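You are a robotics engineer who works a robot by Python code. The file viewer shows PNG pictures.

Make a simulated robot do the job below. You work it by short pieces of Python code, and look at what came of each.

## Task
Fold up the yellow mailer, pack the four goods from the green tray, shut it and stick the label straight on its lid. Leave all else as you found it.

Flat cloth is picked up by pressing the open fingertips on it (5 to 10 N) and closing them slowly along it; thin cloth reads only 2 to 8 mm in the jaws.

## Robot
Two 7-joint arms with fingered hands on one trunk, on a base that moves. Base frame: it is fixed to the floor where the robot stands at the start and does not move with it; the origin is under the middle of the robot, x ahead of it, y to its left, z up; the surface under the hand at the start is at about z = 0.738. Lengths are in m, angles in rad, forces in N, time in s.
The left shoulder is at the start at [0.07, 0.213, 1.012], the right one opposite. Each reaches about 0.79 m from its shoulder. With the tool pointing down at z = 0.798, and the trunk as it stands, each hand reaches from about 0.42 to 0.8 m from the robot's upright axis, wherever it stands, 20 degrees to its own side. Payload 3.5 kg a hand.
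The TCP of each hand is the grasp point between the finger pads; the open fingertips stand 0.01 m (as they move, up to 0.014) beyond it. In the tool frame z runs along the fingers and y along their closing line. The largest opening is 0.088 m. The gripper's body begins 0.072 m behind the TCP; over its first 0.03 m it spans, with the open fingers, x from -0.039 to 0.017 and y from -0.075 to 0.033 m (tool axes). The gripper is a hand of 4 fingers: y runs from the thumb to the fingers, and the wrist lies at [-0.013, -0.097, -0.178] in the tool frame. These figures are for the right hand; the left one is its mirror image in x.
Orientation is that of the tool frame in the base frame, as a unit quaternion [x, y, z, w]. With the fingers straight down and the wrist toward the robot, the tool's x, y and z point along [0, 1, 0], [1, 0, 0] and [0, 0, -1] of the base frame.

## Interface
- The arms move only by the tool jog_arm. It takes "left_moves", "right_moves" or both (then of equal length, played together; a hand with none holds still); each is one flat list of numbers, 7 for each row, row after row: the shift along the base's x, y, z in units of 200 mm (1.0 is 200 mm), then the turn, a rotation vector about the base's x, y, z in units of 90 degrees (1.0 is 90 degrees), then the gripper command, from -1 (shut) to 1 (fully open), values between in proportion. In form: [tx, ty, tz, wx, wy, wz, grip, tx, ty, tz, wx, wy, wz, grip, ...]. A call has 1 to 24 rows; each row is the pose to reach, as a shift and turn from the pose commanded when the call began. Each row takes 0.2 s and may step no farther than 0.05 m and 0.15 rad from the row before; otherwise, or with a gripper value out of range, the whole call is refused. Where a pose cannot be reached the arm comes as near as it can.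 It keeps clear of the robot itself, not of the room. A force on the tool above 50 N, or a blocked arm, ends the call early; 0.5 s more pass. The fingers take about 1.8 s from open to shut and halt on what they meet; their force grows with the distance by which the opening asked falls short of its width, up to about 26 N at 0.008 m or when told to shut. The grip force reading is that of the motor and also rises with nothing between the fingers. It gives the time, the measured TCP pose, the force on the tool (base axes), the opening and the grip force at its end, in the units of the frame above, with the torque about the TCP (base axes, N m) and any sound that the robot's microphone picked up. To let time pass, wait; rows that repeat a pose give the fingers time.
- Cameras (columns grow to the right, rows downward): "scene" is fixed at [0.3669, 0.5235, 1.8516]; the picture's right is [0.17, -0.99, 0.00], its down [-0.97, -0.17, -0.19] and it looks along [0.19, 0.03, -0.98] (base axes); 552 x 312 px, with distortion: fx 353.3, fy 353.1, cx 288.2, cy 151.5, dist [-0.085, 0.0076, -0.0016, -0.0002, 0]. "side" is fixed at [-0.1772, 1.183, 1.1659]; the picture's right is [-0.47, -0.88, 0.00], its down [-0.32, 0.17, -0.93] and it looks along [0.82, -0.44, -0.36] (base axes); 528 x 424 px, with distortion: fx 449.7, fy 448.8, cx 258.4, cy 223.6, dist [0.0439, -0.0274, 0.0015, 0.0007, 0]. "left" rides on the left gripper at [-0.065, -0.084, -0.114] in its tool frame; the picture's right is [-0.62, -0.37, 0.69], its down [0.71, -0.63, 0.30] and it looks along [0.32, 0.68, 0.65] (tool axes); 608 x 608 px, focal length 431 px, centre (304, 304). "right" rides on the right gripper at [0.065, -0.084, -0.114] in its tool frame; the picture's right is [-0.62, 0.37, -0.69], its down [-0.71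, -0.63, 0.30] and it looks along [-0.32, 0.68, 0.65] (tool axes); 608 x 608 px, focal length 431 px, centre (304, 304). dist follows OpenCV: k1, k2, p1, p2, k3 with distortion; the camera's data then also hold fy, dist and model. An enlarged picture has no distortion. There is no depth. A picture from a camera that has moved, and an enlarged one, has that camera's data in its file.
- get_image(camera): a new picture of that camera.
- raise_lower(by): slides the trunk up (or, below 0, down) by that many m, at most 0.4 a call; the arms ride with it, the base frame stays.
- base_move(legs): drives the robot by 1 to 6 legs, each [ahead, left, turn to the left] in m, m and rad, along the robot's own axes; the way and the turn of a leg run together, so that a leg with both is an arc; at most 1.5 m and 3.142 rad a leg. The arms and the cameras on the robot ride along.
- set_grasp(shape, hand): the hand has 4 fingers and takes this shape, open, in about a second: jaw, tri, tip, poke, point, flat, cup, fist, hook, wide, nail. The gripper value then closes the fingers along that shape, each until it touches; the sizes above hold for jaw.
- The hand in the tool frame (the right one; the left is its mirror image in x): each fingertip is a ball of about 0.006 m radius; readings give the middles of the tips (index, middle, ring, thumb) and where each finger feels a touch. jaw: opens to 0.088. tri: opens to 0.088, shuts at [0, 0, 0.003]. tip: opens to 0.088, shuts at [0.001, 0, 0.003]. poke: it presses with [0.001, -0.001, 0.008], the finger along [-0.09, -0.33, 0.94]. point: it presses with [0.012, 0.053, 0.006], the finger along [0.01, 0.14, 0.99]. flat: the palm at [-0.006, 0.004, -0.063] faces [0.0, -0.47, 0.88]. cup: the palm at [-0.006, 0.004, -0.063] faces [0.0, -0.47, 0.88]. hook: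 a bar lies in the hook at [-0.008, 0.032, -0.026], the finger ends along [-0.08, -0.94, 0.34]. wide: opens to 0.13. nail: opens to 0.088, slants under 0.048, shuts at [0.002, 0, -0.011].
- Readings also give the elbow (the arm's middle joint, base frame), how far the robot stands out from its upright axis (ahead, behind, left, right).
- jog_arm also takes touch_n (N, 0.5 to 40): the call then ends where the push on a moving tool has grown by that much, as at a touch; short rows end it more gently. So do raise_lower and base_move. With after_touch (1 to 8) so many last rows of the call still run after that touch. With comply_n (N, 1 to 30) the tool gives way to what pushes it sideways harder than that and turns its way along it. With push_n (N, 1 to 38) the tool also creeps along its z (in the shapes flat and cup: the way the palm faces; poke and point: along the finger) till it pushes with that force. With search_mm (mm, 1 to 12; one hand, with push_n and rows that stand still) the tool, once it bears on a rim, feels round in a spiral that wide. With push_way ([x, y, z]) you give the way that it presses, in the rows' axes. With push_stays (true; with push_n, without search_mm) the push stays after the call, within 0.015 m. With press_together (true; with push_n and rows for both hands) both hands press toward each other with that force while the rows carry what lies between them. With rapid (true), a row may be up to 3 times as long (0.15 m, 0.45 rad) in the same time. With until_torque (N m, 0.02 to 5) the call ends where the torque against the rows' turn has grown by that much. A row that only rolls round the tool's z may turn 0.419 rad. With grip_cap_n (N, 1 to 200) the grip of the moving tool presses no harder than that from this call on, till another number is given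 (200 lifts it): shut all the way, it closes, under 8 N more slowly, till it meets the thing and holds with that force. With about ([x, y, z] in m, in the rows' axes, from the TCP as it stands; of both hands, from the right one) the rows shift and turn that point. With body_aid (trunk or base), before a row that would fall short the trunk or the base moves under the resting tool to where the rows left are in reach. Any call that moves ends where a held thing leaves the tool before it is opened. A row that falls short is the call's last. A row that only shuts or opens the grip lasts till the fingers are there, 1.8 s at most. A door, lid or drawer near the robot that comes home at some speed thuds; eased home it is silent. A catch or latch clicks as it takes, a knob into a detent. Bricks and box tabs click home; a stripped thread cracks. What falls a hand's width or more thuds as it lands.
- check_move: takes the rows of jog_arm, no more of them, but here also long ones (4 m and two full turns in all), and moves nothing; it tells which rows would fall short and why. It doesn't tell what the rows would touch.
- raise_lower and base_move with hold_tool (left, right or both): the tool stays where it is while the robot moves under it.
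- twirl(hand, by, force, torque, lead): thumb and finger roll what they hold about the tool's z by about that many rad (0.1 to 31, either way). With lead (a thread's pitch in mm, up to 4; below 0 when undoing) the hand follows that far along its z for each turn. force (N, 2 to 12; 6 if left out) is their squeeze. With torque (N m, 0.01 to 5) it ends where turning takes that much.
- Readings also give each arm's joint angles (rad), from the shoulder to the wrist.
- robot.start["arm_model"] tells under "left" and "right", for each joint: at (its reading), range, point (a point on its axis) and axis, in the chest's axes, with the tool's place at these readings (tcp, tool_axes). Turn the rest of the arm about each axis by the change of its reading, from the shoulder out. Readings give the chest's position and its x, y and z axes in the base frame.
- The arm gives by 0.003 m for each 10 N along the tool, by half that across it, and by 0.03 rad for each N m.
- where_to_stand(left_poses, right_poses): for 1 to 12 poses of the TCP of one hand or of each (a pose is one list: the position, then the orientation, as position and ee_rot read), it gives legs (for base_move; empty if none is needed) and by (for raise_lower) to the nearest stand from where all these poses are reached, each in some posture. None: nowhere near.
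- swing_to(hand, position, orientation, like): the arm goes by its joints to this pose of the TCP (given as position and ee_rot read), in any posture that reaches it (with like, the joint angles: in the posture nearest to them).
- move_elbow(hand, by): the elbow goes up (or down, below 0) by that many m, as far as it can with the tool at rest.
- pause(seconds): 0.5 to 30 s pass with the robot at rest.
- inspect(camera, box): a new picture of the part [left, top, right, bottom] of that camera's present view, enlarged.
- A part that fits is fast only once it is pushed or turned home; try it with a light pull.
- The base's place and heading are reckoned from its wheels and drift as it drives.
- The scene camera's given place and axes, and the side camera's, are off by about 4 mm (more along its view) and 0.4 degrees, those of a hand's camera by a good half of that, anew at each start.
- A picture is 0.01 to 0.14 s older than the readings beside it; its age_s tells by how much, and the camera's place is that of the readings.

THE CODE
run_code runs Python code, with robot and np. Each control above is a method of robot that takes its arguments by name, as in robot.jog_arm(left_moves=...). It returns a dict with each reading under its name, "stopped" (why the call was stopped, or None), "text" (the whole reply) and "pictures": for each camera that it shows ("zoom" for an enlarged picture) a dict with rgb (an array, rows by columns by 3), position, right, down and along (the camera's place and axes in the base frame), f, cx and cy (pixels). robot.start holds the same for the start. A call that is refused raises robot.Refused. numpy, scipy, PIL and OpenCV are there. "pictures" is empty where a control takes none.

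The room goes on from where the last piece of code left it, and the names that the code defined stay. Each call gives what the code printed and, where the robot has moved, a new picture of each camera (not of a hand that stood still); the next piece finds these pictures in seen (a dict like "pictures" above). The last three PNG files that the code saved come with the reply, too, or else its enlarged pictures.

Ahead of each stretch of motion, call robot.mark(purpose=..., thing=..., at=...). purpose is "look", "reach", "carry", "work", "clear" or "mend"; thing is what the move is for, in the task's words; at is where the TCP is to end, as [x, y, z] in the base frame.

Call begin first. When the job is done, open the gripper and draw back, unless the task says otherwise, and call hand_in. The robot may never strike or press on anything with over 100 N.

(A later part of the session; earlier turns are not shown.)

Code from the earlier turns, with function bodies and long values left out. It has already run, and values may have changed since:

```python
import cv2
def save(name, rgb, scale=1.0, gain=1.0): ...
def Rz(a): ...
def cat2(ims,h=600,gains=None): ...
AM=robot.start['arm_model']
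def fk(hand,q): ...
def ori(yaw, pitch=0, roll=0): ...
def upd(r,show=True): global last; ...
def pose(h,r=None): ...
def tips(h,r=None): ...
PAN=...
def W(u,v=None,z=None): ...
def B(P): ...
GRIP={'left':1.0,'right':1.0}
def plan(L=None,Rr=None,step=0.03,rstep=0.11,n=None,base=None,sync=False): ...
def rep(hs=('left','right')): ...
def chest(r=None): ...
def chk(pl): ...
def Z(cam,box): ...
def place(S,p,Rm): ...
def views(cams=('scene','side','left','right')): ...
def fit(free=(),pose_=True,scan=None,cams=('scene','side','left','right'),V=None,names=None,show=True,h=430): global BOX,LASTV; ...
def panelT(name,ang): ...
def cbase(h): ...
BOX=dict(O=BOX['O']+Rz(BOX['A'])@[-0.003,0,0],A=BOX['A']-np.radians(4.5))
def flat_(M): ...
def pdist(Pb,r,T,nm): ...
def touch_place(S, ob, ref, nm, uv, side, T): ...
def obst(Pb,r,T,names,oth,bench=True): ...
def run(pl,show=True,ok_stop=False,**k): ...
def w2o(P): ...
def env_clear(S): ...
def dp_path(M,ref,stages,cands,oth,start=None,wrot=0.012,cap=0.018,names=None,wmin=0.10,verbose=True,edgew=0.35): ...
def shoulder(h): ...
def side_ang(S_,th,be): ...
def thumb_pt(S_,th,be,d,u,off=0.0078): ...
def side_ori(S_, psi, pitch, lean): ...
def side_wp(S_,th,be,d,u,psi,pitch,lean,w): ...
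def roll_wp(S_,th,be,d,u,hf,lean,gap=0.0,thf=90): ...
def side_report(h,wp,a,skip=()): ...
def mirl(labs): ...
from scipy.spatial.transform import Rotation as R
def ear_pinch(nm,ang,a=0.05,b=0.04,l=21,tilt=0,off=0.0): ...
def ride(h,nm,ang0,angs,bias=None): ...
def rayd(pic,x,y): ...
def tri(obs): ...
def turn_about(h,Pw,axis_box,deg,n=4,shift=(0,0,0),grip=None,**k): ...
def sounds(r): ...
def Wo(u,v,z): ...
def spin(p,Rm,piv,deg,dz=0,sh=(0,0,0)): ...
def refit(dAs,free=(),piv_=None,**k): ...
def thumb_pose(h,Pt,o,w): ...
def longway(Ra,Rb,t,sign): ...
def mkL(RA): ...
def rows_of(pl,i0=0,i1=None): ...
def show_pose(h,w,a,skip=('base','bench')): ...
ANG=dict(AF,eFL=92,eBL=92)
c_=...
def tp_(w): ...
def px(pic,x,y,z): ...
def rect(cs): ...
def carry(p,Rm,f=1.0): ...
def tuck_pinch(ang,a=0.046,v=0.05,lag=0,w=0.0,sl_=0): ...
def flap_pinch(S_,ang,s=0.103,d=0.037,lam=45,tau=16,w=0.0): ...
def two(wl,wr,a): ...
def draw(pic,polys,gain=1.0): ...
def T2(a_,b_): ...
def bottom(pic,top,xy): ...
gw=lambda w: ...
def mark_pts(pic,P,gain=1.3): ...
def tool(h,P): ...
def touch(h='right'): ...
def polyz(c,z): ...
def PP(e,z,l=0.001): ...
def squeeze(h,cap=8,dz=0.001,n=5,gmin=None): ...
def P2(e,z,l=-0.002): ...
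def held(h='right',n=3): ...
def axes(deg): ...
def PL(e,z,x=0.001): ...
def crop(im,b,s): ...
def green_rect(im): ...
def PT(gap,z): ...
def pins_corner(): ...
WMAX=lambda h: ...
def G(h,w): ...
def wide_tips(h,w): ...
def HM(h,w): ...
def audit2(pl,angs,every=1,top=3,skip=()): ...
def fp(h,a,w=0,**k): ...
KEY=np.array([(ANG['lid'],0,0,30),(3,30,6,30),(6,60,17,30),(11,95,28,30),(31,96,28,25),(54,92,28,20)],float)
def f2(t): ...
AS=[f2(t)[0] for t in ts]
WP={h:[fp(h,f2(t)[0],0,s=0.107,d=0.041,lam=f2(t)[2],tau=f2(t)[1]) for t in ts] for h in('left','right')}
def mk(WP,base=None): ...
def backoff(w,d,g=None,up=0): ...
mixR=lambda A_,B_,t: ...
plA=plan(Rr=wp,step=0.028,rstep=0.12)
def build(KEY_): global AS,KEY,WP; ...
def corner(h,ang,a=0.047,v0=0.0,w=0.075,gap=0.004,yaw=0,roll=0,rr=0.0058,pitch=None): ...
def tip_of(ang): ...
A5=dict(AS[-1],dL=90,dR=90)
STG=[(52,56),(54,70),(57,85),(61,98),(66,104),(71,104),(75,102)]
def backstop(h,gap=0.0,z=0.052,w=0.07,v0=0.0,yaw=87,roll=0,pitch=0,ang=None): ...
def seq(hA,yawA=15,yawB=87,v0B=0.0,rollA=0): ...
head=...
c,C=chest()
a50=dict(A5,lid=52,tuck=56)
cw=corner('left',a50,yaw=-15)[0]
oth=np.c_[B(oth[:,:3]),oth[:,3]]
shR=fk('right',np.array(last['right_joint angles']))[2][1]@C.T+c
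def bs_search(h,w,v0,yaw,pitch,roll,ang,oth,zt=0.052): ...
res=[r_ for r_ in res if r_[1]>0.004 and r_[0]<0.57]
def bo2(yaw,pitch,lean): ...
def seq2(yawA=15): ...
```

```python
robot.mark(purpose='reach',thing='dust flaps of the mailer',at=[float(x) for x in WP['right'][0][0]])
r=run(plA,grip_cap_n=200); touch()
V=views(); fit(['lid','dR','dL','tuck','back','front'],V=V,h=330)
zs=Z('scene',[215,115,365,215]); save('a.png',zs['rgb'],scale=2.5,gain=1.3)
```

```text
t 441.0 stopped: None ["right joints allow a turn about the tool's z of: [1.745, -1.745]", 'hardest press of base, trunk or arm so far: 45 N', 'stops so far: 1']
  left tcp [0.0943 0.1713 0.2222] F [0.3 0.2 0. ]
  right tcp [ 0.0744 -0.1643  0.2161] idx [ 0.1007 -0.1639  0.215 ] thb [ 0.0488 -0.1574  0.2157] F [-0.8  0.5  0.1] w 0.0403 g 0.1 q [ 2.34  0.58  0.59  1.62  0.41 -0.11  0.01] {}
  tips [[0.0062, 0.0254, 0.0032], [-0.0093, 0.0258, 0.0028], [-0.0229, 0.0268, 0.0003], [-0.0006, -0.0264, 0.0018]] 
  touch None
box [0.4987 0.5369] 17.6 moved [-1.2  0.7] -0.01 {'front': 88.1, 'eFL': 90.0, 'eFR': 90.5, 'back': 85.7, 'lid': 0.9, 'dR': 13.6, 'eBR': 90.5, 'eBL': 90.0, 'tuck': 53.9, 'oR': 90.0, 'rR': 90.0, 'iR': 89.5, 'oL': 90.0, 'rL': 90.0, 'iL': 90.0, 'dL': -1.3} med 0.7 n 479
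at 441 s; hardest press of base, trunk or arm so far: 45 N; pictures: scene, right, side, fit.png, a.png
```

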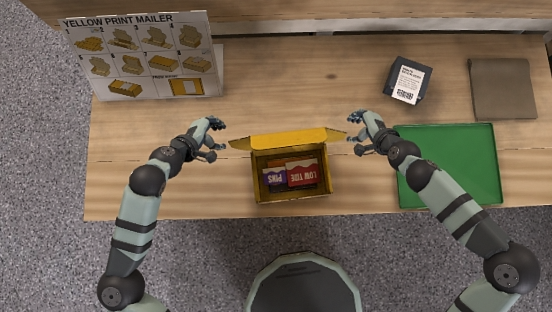

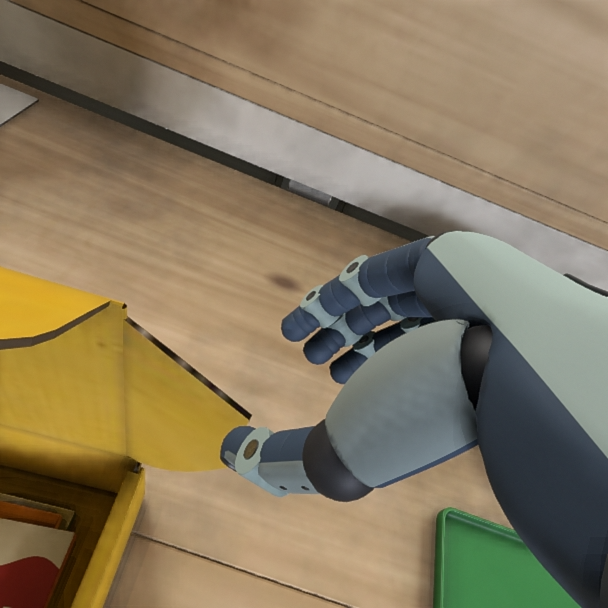

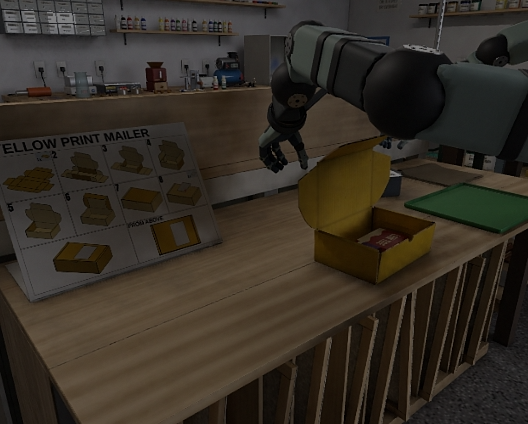

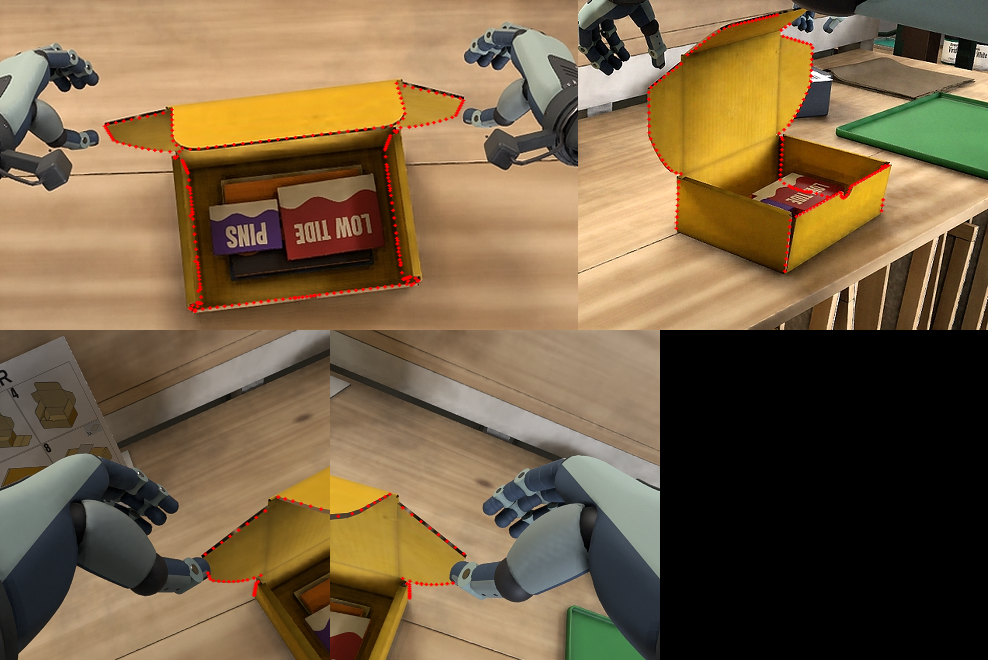

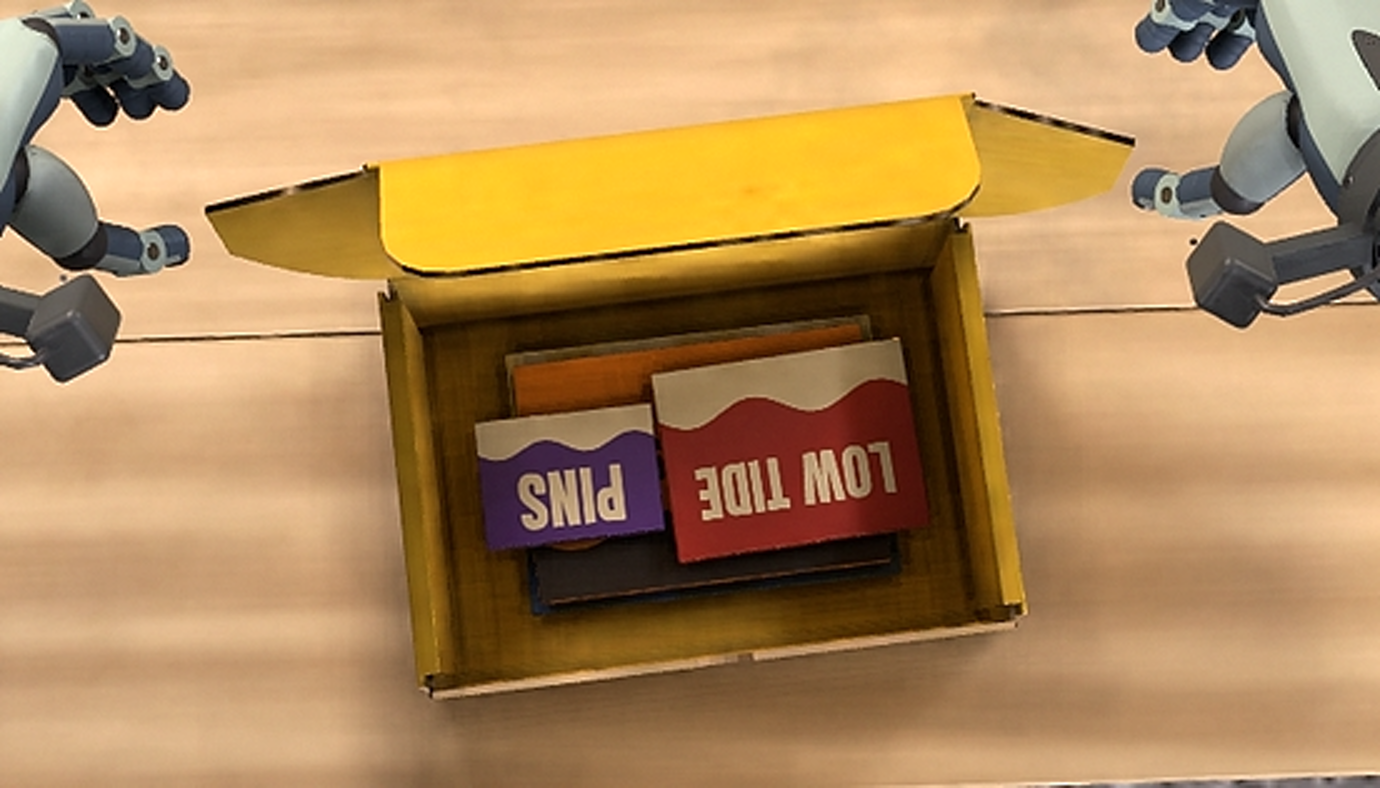

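```python
build([(ANG['lid'],0,0,30),(3,30,6,30),(6,60,17,30),(11,95,28,30),(31,96,30,24),(54,92,31,17)])
robot.mark(purpose='reach',thing='dust flaps of the mailer',at=[float(x) for x in WP['right'][0][0]])
wl=[backoff(WP['left'][0],0.03,G('left',0.036)),backoff(WP['left'][0],0.0,G('left',0.026))]; wr=[backoff(WP['right'][0],0.03,G('right',0.036)),backoff(WP['right'][0],0.0,G('right',0.026))]
pl=plan(L=wl,Rr=wr,n=4); r=run(pl,show=False)
r=robot.jog_arm(left_moves=[0,0,0,0,0,0,-1]*3,right_moves=[0,0,0,0,0,0,-1]*3); upd(r,False); GRIP['left']=GRIP['right']=-1
if min(last['left_grasp_force'],last['right_grasp_force'])<15: r=robot.pause(seconds=0.5); upd(r,False)
rep(); touch('left'); touch('right')
V=views(); fit(['lid','dR','dL','tuck','back'],V=V,h=330)
def in_panel(nm,P,ang=None):
    Rp,tp=panelT(nm,ang or ANG); return (B(P)-[0,0,0.0011]-tp)@Rp
for h,nm in (('left','dL'),('right','dR')): print(h,(in_panel(nm,tips(h))-[0.143,0.103 if h=='left' else -0.103,0]).round(4).tolist())
```

```text
t 445.9 stopped: None ["left joints allow a turn about the tool's z of: [1.396, -1.047]", "right joints allow a turn about the tool's z of: [1.745, -1.92]", 'hardest press of base, trunk or arm so far: 45 N', 'stops so far: 1']
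  left tcp [0.0845 0.1448 0.1787] idx [0.0871 0.1382 0.1782] thb [0.0784 0.143  0.178 ] F [-0.   1.3  0.3] w 0.0002 g 26.1 q [ 1.67  0.66  1.59  1.32  0.91 -0.04 -0.72] {'left_touch': [[-0.0049, 0.001, 0.004], [0.0071, -0.0009, 0.003], [0.0202, -0.002, 0.0026], [-0.0007, -0.0033, 0.0015]]}
  right tcp [ 0.076  -0.1443  0.1798] idx [ 0.0829 -0.1386  0.1792] thb [ 0.0716 -0.1416  0.1792] F [ 0.2 -1.8 -0.1] w 0.0002 g 26.2 q [ 2.26  0.53  0.6   1.64  0.37 -0.02  0.02] {'right_touch': [[0.0054, 0.0016, 0.0032], [-0.0087, 0.0019, 0.0029], [-0.0202, -0.0001, 0.0038], [0.0016, -0.0007, 0.0017]]}
  tips [[-0.0055, 0.0028, 0.0036], [0.008, 0.0032, 0.0021], [0.0226, -0.0015, 0.0003], [-0.0012, -0.006, 0.0019]] 
  touch [[-0.0049, 0.001, 0.004], [0.0071, -0.0009, 0.003], [0.0202, -0.002, 0.0026], [-0.0007, -0.0033, 0.0015]]
  tips [[0.0061, 0.0054, 0.0037], [-0.0091, 0.0042, 0.003], [-0.0236, 0.001, 0.0006], [0.001, -0.0049, 0.0015]] 
  touch [[0.0054, 0.0016, 0.0032], [-0.0087, 0.0019, 0.0029], [-0.0202, -0.0001, 0.0038], [0.0016, -0.0007, 0.0017]]
box [0.4963 0.5346] 18.11 moved [-2.9 -1.5] 0.51 {'front': 88.1, 'eFL': 90.0, 'eFR': 90.5, 'back': 86.1, 'lid': -1.8, 'dR': 17.5, 'eBR': 90.5, 'eBL': 90.0, 'tuck': 54.1, 'oR': 90.0, 'rR': 90.0, 'iR': 89.5, 'oL': 90.0, 'rL': 90.0, 'iL': 90.0, 'dL': 1.5} med 0.71 n 432
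left [[0.1094, 0.0359, -0.0023], [0.104, 0.0483, -0.0037], [0.098, 0.062, 0.0], [0.1084, 0.0409, 0.0061]]
right [[0.1098, -0.0348, -0.0054], [0.1027, -0.0483, -0.0053], [0.0973, -0.0622, -0.0031], [0.1087, -0.0409, 0.0045]]
at 446 s; hardest press of base, trunk or arm so far: 45 N; pictures: scene, right, left, side, fit.png
```

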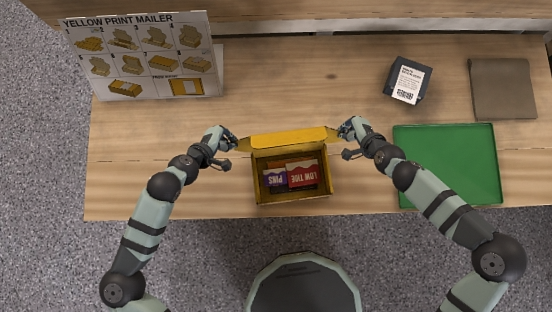

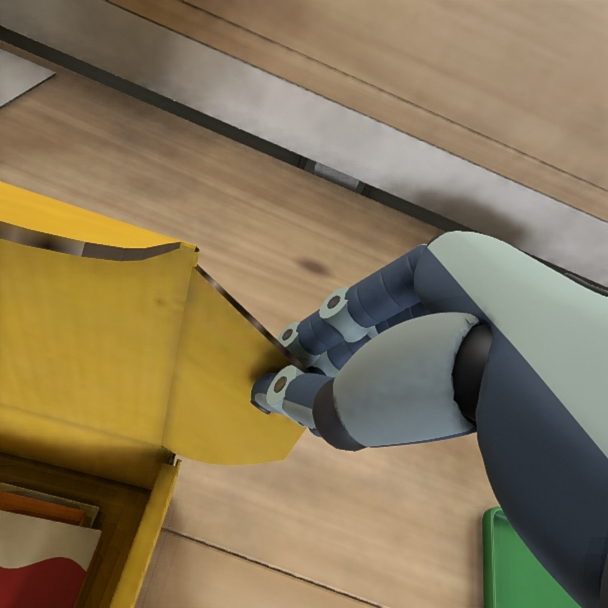

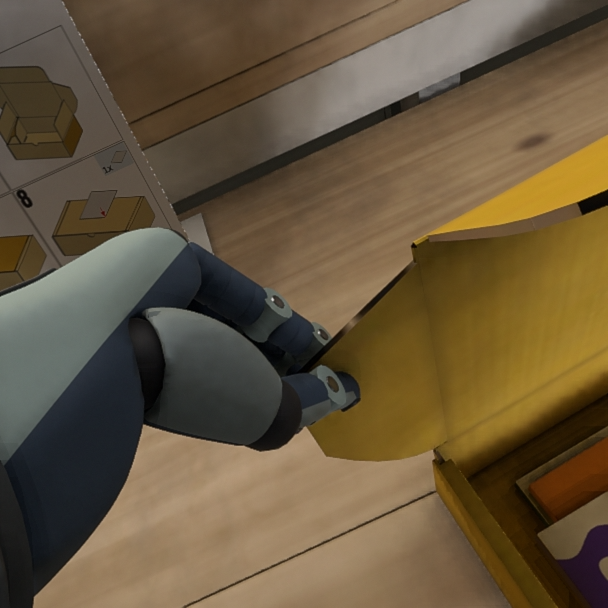

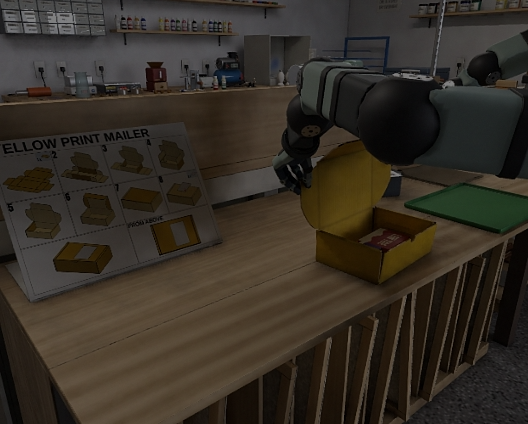

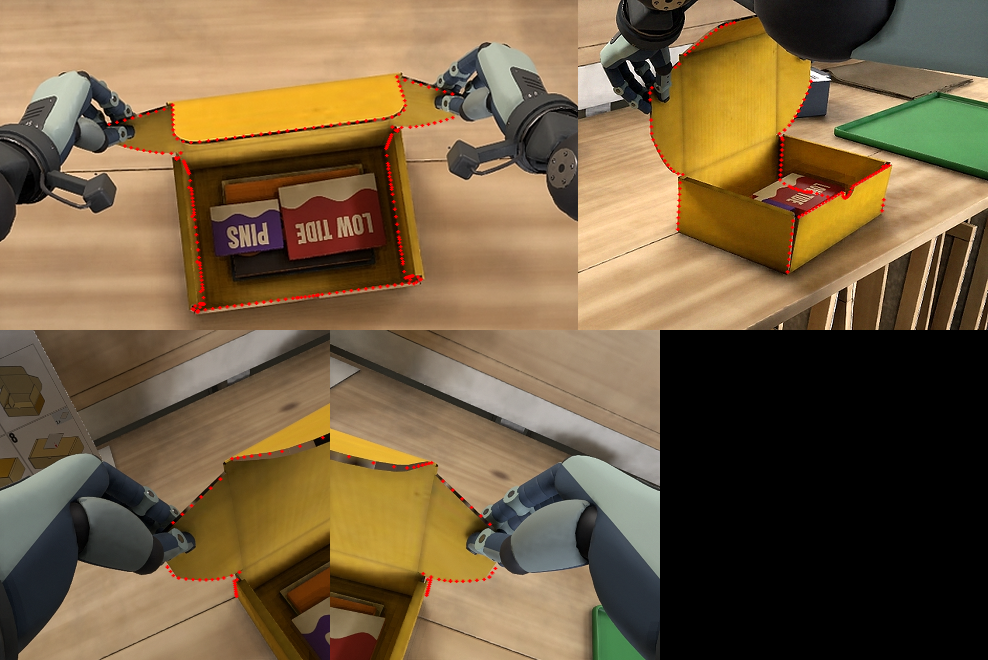

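```python
SD={}
for h,nm in (('left','dL'),('right','dR')):
    p,Rm=pose(h); L=in_panel(nm,(p+Rm@[0,0,0.003])[None])[0]; SD[h]=(L[0]-0.143,abs(L[1])-0.103); print(h,np.round(SD[h],4),L[2].round(4))
def build2(KEY_,ts_,dz=-0.001):
    global KEY,AS,WP
    KEY=np.array(KEY_,float); AS=[f2(t)[0] for t in ts_]
    WP={h:[(lambda w:(w[0]+[0,0,dz*min(1,t)],w[1],-1))(fp(h,f2(t)[0],0,s=SD[h][0],d=SD[h][1],lam=f2(t)[2],tau=f2(t)[1])) for t in ts_] for h in('left','right')}
K2=[(ANG['lid'],0,0,30),(3,30,6,30),(6,60,17,30),(11,95,28,30),(31,96,30,24),(54,92,31,17)]
build2(K2,np.linspace(0,3,14)[1:])
pl=mk(WP,{h:cbase(h) for h in WP})
for h in pl: print(h,'first step',np.linalg.norm(pl[h]['P'][0]-pl[h]['p0']).round(4),R.from_matrix(pl[h]['R'][0]@pl[h]['R0'].T).magnitude().round(3))
c_=chk(pl); print(c_)
if 'every row' in c_:
    robot.mark(purpose='work',thing='dust flaps of the mailer',at=[float(x) for x in WP['right'][-1][0]])
    r=run(pl,ok_stop=True); touch('left'); touch('right')
    ANG.update(lid=11,dL=95,dR=95); V=views(); fit(['lid','dR','dL','tuck','back'],V=V,h=330)
    for h,nm in (('left','dL'),('right','dR')): print(h,(in_panel(nm,tips(h))-[0.143,0.103 if h=='left' else -0.103,0]).round(4).tolist())
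```

```text
left [0.1071 0.0411] 0.0001
right [0.1071 0.0407] -0.0005
Traceback (most recent call last):
  File "code228", line 11, in <module>
    for h in pl: print(h,'first step',np.linalg.norm(pl[h]['P'][0]-pl[h]['p0']).round(4),R.from_matrix(pl[h]['R'][0]@pl[h]['R0'].T).magnitude().round(3))
                                                                                         ^^^^^^^^^^^^^^^^^^^^^^^^^^^^^^^^^^^^^^^^^^^^^^^^^^^^^^^^^^^^
AttributeError: 'float' object has no attribute 'round'
at 446 s; hardest press of base, trunk or arm so far: 45 N; pictures: none, as the robot has not moved
```

```python
for h in pl: print(h,'first step',round(float(np.linalg.norm(pl[h]['P'][0]-pl[h]['p0'])),4),round(float(R.from_matrix(pl[h]['R'][0]@pl[h]['R0'].T).magnitude()),3))
c_=chk(pl); print(c_)
if 'every row' in c_:
    robot.mark(purpose='work',thing='dust flaps of the mailer',at=[float(x) for x in WP['right'][-1][0]])
    r=run(pl,ok_stop=True); touch('left'); touch('right')
    ANG.update(lid=11,dL=95,dR=95); V=views(); fit(['lid','dR','dL','tuck','back'],V=V,h=330)
    for h,nm in (('left','dL'),('right','dR')): print(h,(in_panel(nm,tips(h))-[0.143,0.103 if h=='left' else -0.103,0]).round(4).tolist())
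```

```text
left first step 0.0069 0.167
right first step 0.006 0.139
N=13 every row is in reach
Traceback (most recent call last):
  File "code229", line 5, in <module>
    r=run(pl,ok_stop=True); touch('left'); touch('right')
  File "code68", line 5, in run
    r=_run(pl,show=show,**k)
  File "code13", line 76, in run
    r=robot.jog_arm(**rows_of(pl,i0,i1),**k); upd(r,False)
Refused: row 1 steps farther than a row can; nothing moved
at 446 s; hardest press of base, trunk or arm so far: 45 N; pictures: scene, side
```

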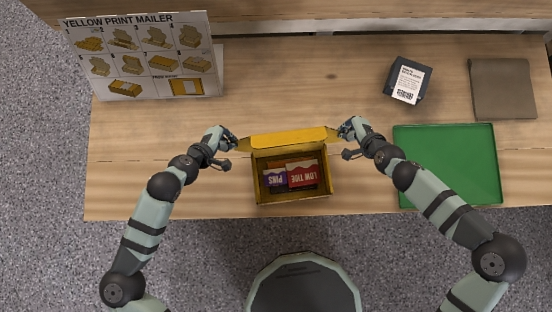

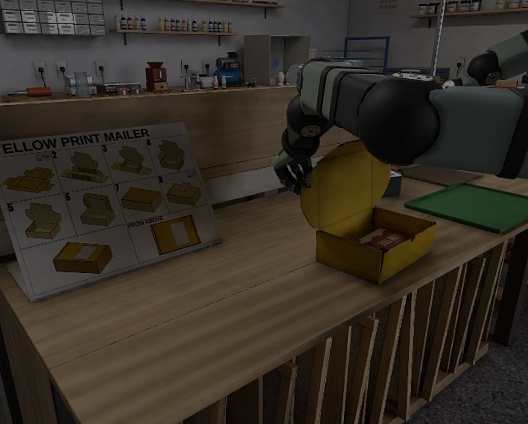

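```python
K2=[(ANG['lid'],0,3,31),(2,30,8,30),(6,60,17,30),(11,95,28,30),(31,96,30,24),(54,92,31,17)]
build2(K2,np.r_[0.12,np.linspace(0.3,3,14)])
pl=mk(WP,{h:cbase(h) for h in WP})
for h in pl: print(h,'first step',round(float(np.linalg.norm(pl[h]['P'][0]-pl[h]['p0'])),4),round(float(R.from_matrix(pl[h]['R'][0]@pl[h]['R0'].T).magnitude()),3))
r=run(pl,ok_stop=True); touch('left'); touch('right')
ANG.update(lid=11,dL=95,dR=95); V=views(); fit(['lid','dR','dL','tuck','back'],V=V,h=330)
for h,nm in (('left','dL'),('right','dR')): print(h,(in_panel(nm,tips(h))-[0.143,0.103 if h=='left' else -0.103,0]).round(4).tolist())
```

```text
left first step 0.0032 0.122
right first step 0.003 0.113
t 449.4 stopped: None ["left joints allow a turn about the tool's z of: [1.047, -2.618]", "right joints allow a turn about the tool's z of: [2.443, -1.047]", 'hardest press of base, trunk or arm so far: 45 N', 'stops so far: 1']
  left tcp [0.0223 0.1048 0.1726] idx [0.0284 0.1057 0.1723] thb [0.0221 0.096  0.1746] F [-0.9  4.6  2. ] w 0.0002 g 26.0 q [2.07 0.22 1.11 1.74 1.34 0.22 1.61] {'left_touch': [[-0.0049, -0.0006, 0.004], [0.0138, 0.0013, 0.0088], [0.0229, 0.0004, 0.0057], [0.0003, -0.0113, -0.0083]]}
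  right tcp [ 0.0205 -0.1037  0.1732] idx [ 0.0265 -0.105   0.173 ] thb [ 0.0192 -0.0965  0.1718] F [-2.6 -6.3  4.9] w 0.0002 g 26.5 q [2.24 0.23 0.86 1.86 1.11 0.16 1.68] {'right_touch': [[0.0039, 0.0009, 0.0041], [-0.0134, 0.0042, 0.0082], [-0.0241, 0.0026, 0.0068], [-0.0006, -0.0105, -0.0103]]}
  tips [[-0.0047, 0.0021, 0.0033], [0.009, 0.0035, 0.0033], [0.0229, 0.0022, 0.0007], [-0.0004, -0.0088, 0.002]] 
  touch [[-0.0049, -0.0006, 0.004], [0.0138, 0.0013, 0.0088], [0.0229, 0.0004, 0.0057], [0.0003, -0.0113, -0.0083]]
  tips [[0.0047, 0.0025, 0.0031], [-0.0103, 0.0059, 0.003], [-0.0236, 0.0045, 0.0007], [-0.0024, -0.0063, 0.0031]] 
  touch [[0.0039, 0.0009, 0.0041], [-0.0134, 0.0042, 0.0082], [-0.0241, 0.0026, 0.0068], [-0.0006, -0.0105, -0.0103]]
box [0.4886 0.533 ] 17.64 moved [-7.8  0.9] -0.47 {'front': 88.1, 'eFL': 90.0, 'eFR': 90.5, 'back': 85.5, 'lid': 9.0, 'dR': 92.1, 'eBR': 90.5, 'eBL': 90.0, 'tuck': 55.9, 'oR': 90.0, 'rR': 90.0, 'iR': 89.5, 'oL': 90.0, 'rL': 90.0, 'iL': 90.0, 'dL': 101.2} med 0.67 n 322
left [[0.1061, 0.0352, -0.0091], [0.0982, 0.0463, -0.0116], [0.0932, 0.0595, -0.013], [0.1088, 0.0431, -0.0007]]
right [[0.1068, -0.0363, -0.004], [0.0974, -0.0482, -0.0066], [0.0924, -0.0608, -0.0059], [0.1062, -0.0441, 0.0042]]
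at 449 s; hardest press of base, trunk or arm so far: 45 N; pictures: scene, right, left, side, fit.png
```

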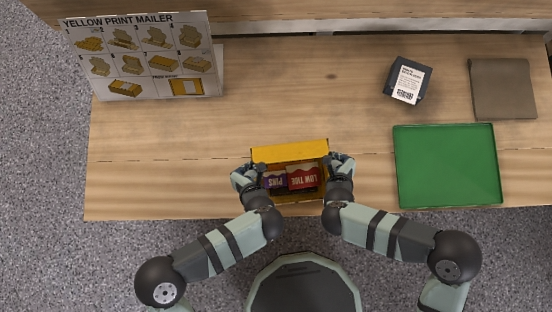

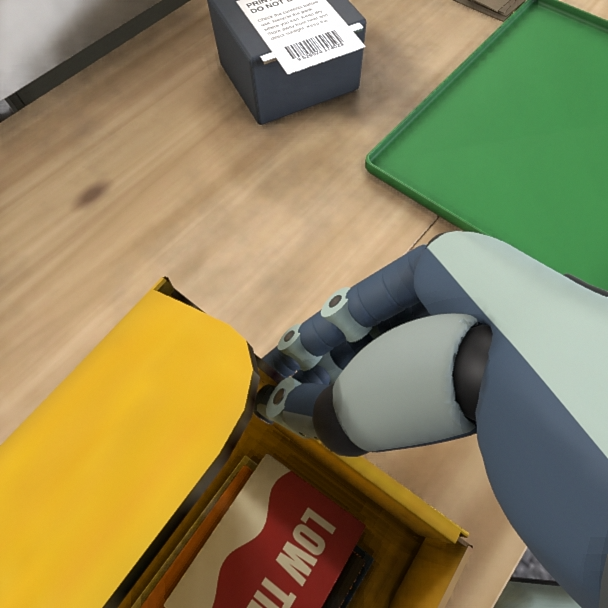

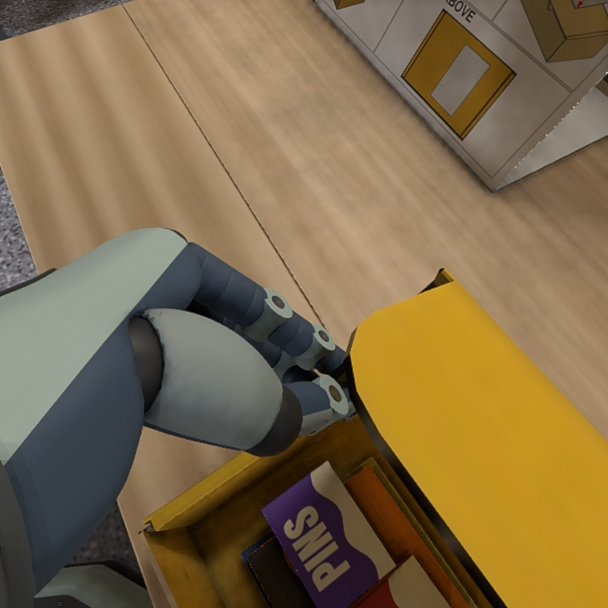

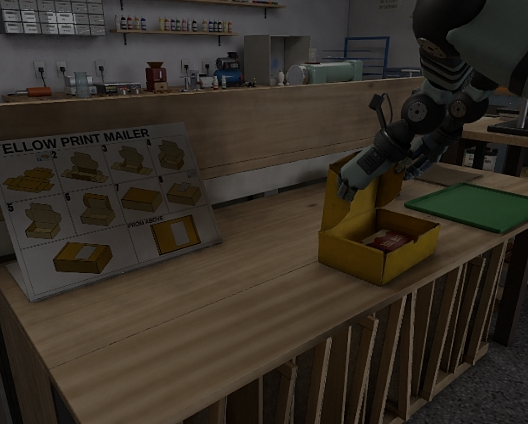

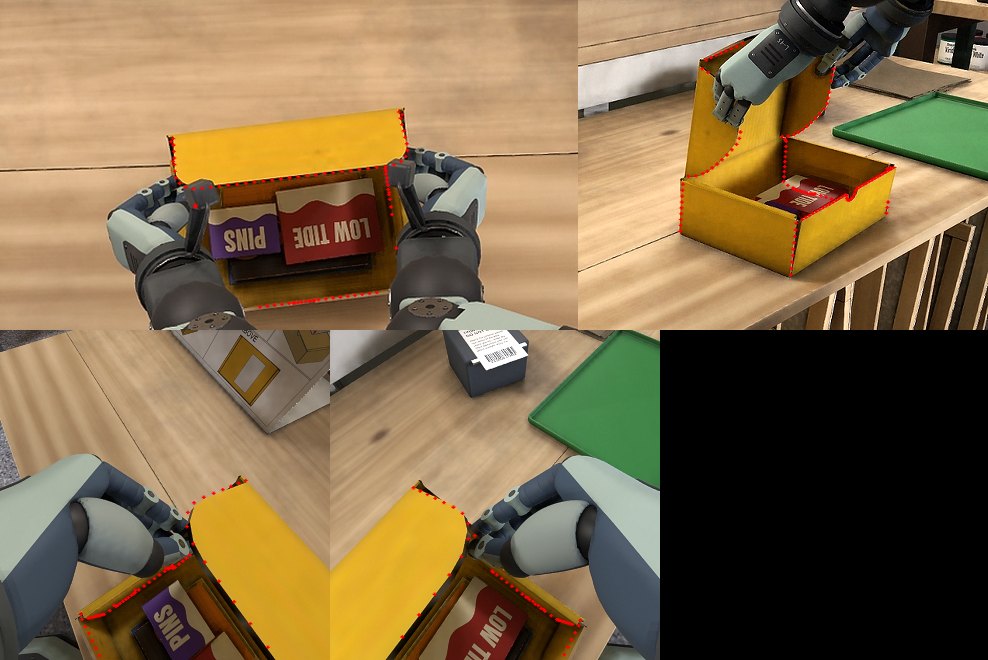

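```python
lab_r3=Z('right',[205,0,375,170]); card_l=Z('left',[385,0,535,150])
e1=Z('side',[310,205,370,255]); e2=Z('side',[365,180,425,230])
save('a.png',cat2([lab_r3,card_l],h=900,gains=[1.2,1.8]))
save('b.png',cat2([e1,e2],h=650,gains=[2.8,2.8]))
```

```text
at 449 s; hardest press of base, trunk or arm so far: 45 N; pictures: a.png, b.png
```

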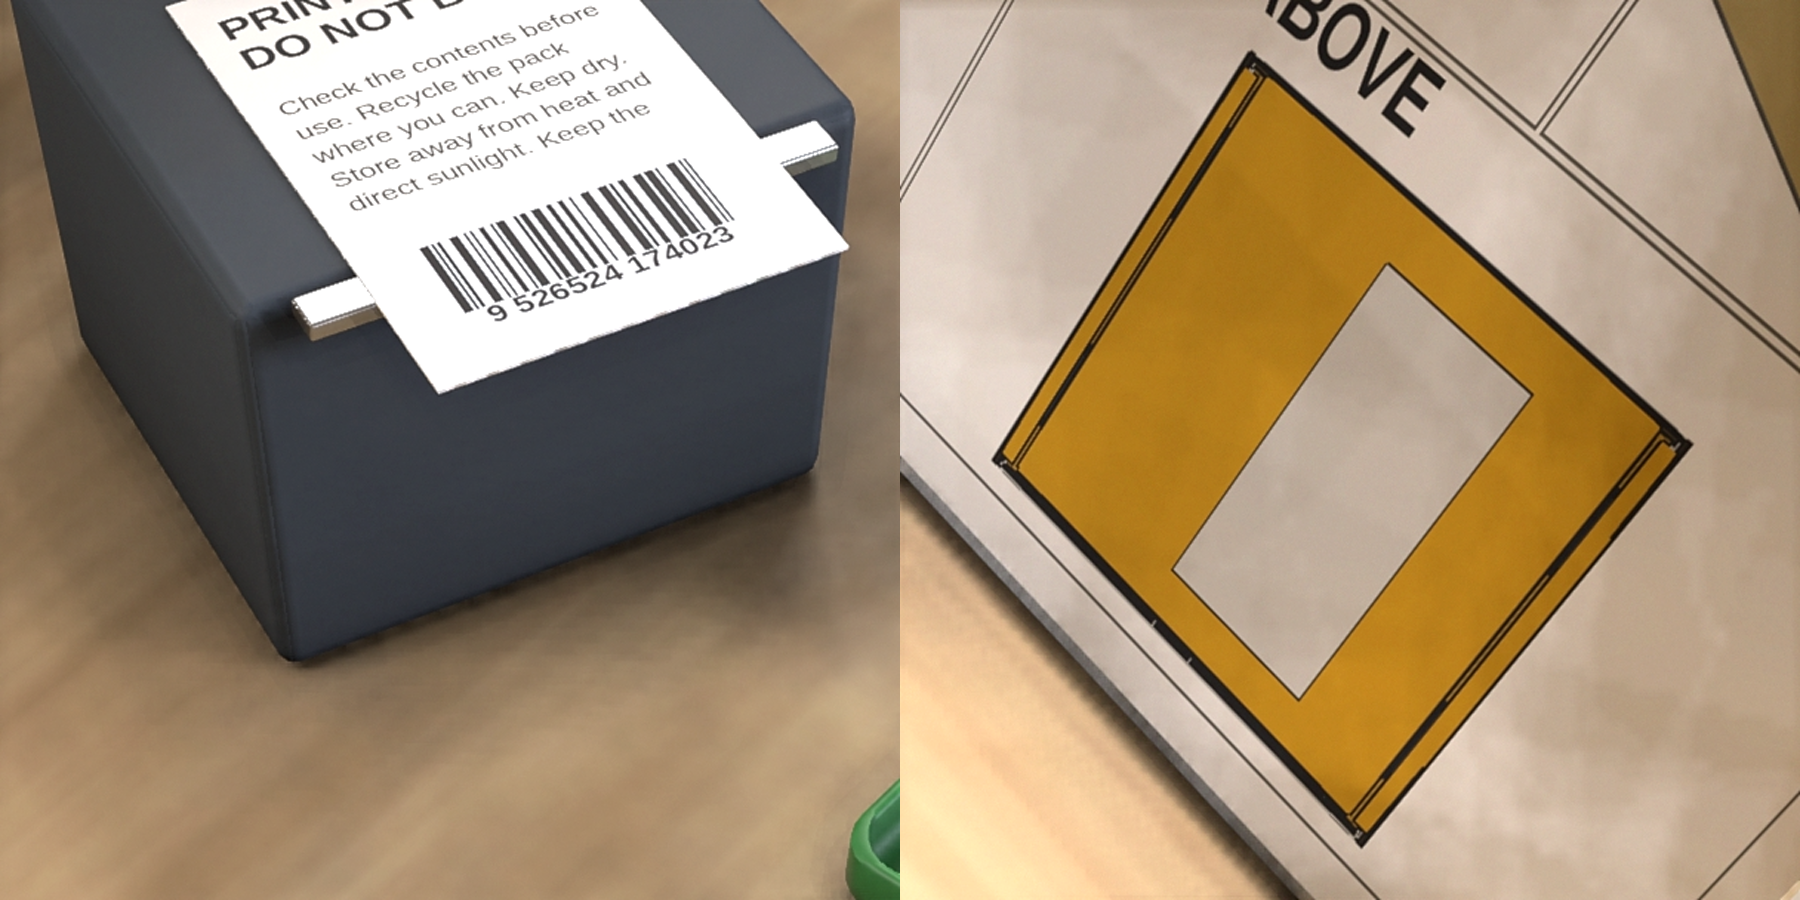

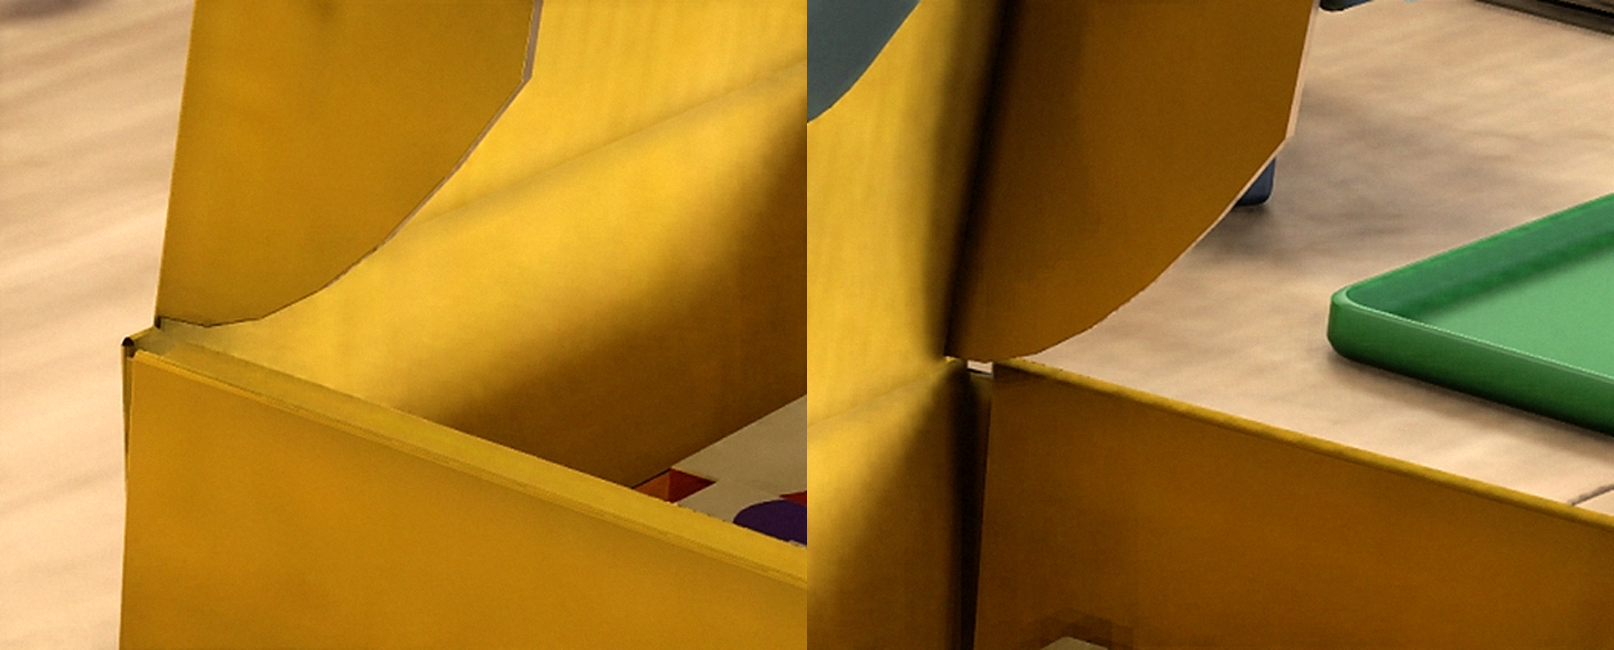

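```python
Hh=cv2.getPerspectiveTransform(np.float32([(1250,50),(1693,444),(1362,848),(992,460)]),np.float32([(0.0756,0.1146),(0.0756,-0.1146),(-0.0756,-0.1146),(-0.0756,0.1146)]))
LABPOS=cv2.perspectiveTransform(np.float32([[(1389,264),(1532,395),(1299,700),(1171,570)]]),Hh)[0]; print(LABPOS.round(4),LABPOS.mean(0).round(4))
ANG.update(dL=93,dR=93); A0=dict(ANG); lids=np.linspace(A0['lid'],54,12)[1:]; WP={}
for h in ('left','right'):
    sg=1 if h=='left' else -1; p,Rm=pose(h); Pp=p+Rm@[0,0,0.003]; Rl,tl=panelT('lid',A0); loc=Rl.T@(B(Pp)-[0,0,0.0011]-tl); ws=[]
    o0=fp(h,dict(A0,dL=95,dR=95),0,lam=30,tau=28)[1]; dR0=R.from_matrix(Rm@o0.T).as_rotvec()
    for l in lids:
        f_=(l-A0['lid'])/(54-A0['lid']); inw=np.interp(l,[A0['lid'],20,44,54],[0,0.0025,0.0025,0.0005])
        a=dict(A0,lid=l,dL=np.interp(l,[9,31,54],[95,96,92])); a['dR']=a['dL']
        o=R.from_rotvec(dR0*(1-f_)).as_matrix()@fp(h,a,0,lam=np.interp(l,[9,31,54],[30,24,17]),tau=np.interp(l,[9,31,54],[28,30,31]))[1]
        Rl,tl=panelT('lid',a); P=W(Rl@(loc-[0,sg*inw,0])+tl+[0.002*f_,0,0.0011]); ws.append((P-o@[0,0,0.003],o,-1))
    WP[h]=ws
pl=mk(WP); c_=chk(pl); print(c_)
if 'every row' in c_:
    robot.mark(purpose='work',thing='lid of the mailer',at=[float(x) for x in WP['right'][-1][0]])
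    r=run(pl,ok_stop=True); touch('left'); touch('right')
    ANG.update(lid=54,dL=91,dR=91); V=views(); fit(['lid','tuck','back'],V=V,h=330)
    for h,nm in (('left','dL'),('right','dR')): print(h,(in_panel(nm,tips(h))-[0.143,0.103 if h=='left' else -0.103,0]).round(4).tolist())
    e1=Z('side',[305,160,455,290]); save('b.png',cat2([e1],h=850,gains=[2.6]))
```

```text
[[ 0.0569  0.017 ]
 [ 0.0567 -0.0578]
 [-0.0569 -0.0579]
 [-0.0573  0.0183]] [-0.0001 -0.0201]
N=11 every row is in reach
t 452.2 stopped: None ["left joints allow a turn about the tool's z of: [0.0, -2.793]", "right joints allow a turn about the tool's z of: [2.793, 0.0]", 'hardest press of base, trunk or arm so far: 45 N', 'stops so far: 1']
  left tcp [-0.0255  0.1021  0.1102] idx [-0.0195  0.1035  0.1127] thb [-0.0281  0.0933  0.11  ] F [0.6 8.3 2.4] w 0.0002 g 25.5 q [ 1.97 -0.29  0.54  2.11  1.45  0.89  2.79] {'left_touch': [[-0.0048, 0.0013, 0.005], [0.0115, 0.0064, 0.0104], None, [0.001, -0.0114, -0.0097]]}
  right tcp [-0.023  -0.1048  0.1086] idx [-0.0141 -0.1083  0.111 ] thb [-0.0248 -0.0987  0.1087] F [ 0.9 -8.   4.3] w 0.0002 g 25.8 q [ 1.96 -0.22  0.5   2.16  1.48  0.95  2.85] {'right_touch': [[0.0066, 0.0043, 0.0054], [-0.0041, 0.0074, 0.0093], None, [0.0001, -0.0079, -0.0098]]}
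  tips [[-0.0047, 0.0033, 0.0033], [0.0075, 0.0073, 0.0049], [0.0226, -0.0013, -0.0023], [0.0016, -0.0088, 0.0024]] 
  touch [[-0.0048, 0.0013, 0.005], [0.0115, 0.0064, 0.0104], None, [0.001, -0.0114, -0.0097]]
  tips [[0.0059, 0.0064, 0.0046], [-0.0072, 0.01, 0.0054], [-0.0217, -0.0005, -0.0021], [-0.0009, -0.0061, 0.0016]] 
  touch [[0.0066, 0.0043, 0.0054], [-0.0041, 0.0074, 0.0093], None, [0.0001, -0.0079, -0.0098]]
box [0.4945 0.5322] 18.55 moved [ 5.4 -2.5] 0.91 {'front': 88.1, 'eFL': 90.0, 'eFR': 90.5, 'back': 84.9, 'lid': 53.6, 'dR': 91.0, 'eBR': 90.5, 'eBL': 90.0, 'tuck': 52.0, 'oR': 90.0, 'rR': 90.0, 'iR': 89.5, 'oL': 90.0, 'rL': 90.0, 'iL': 90.0, 'dL': 91.0} med 0.54 n 207
left [[0.1064, 0.0362, -0.0041], [0.0993, 0.0467, -0.0064], [0.1047, 0.0643, -0.0024], [0.1113, 0.0441, 0.0059]]
right [[0.1038, -0.0361, -0.0031], [0.0973, -0.0478, -0.0054], [0.1041, -0.0651, 0.0005], [0.1102, -0.045, 0.0065]]
at 452 s; hardest press of base, trunk or arm so far: 45 N; pictures: scene, right, left, side, fit.png, b.png
```

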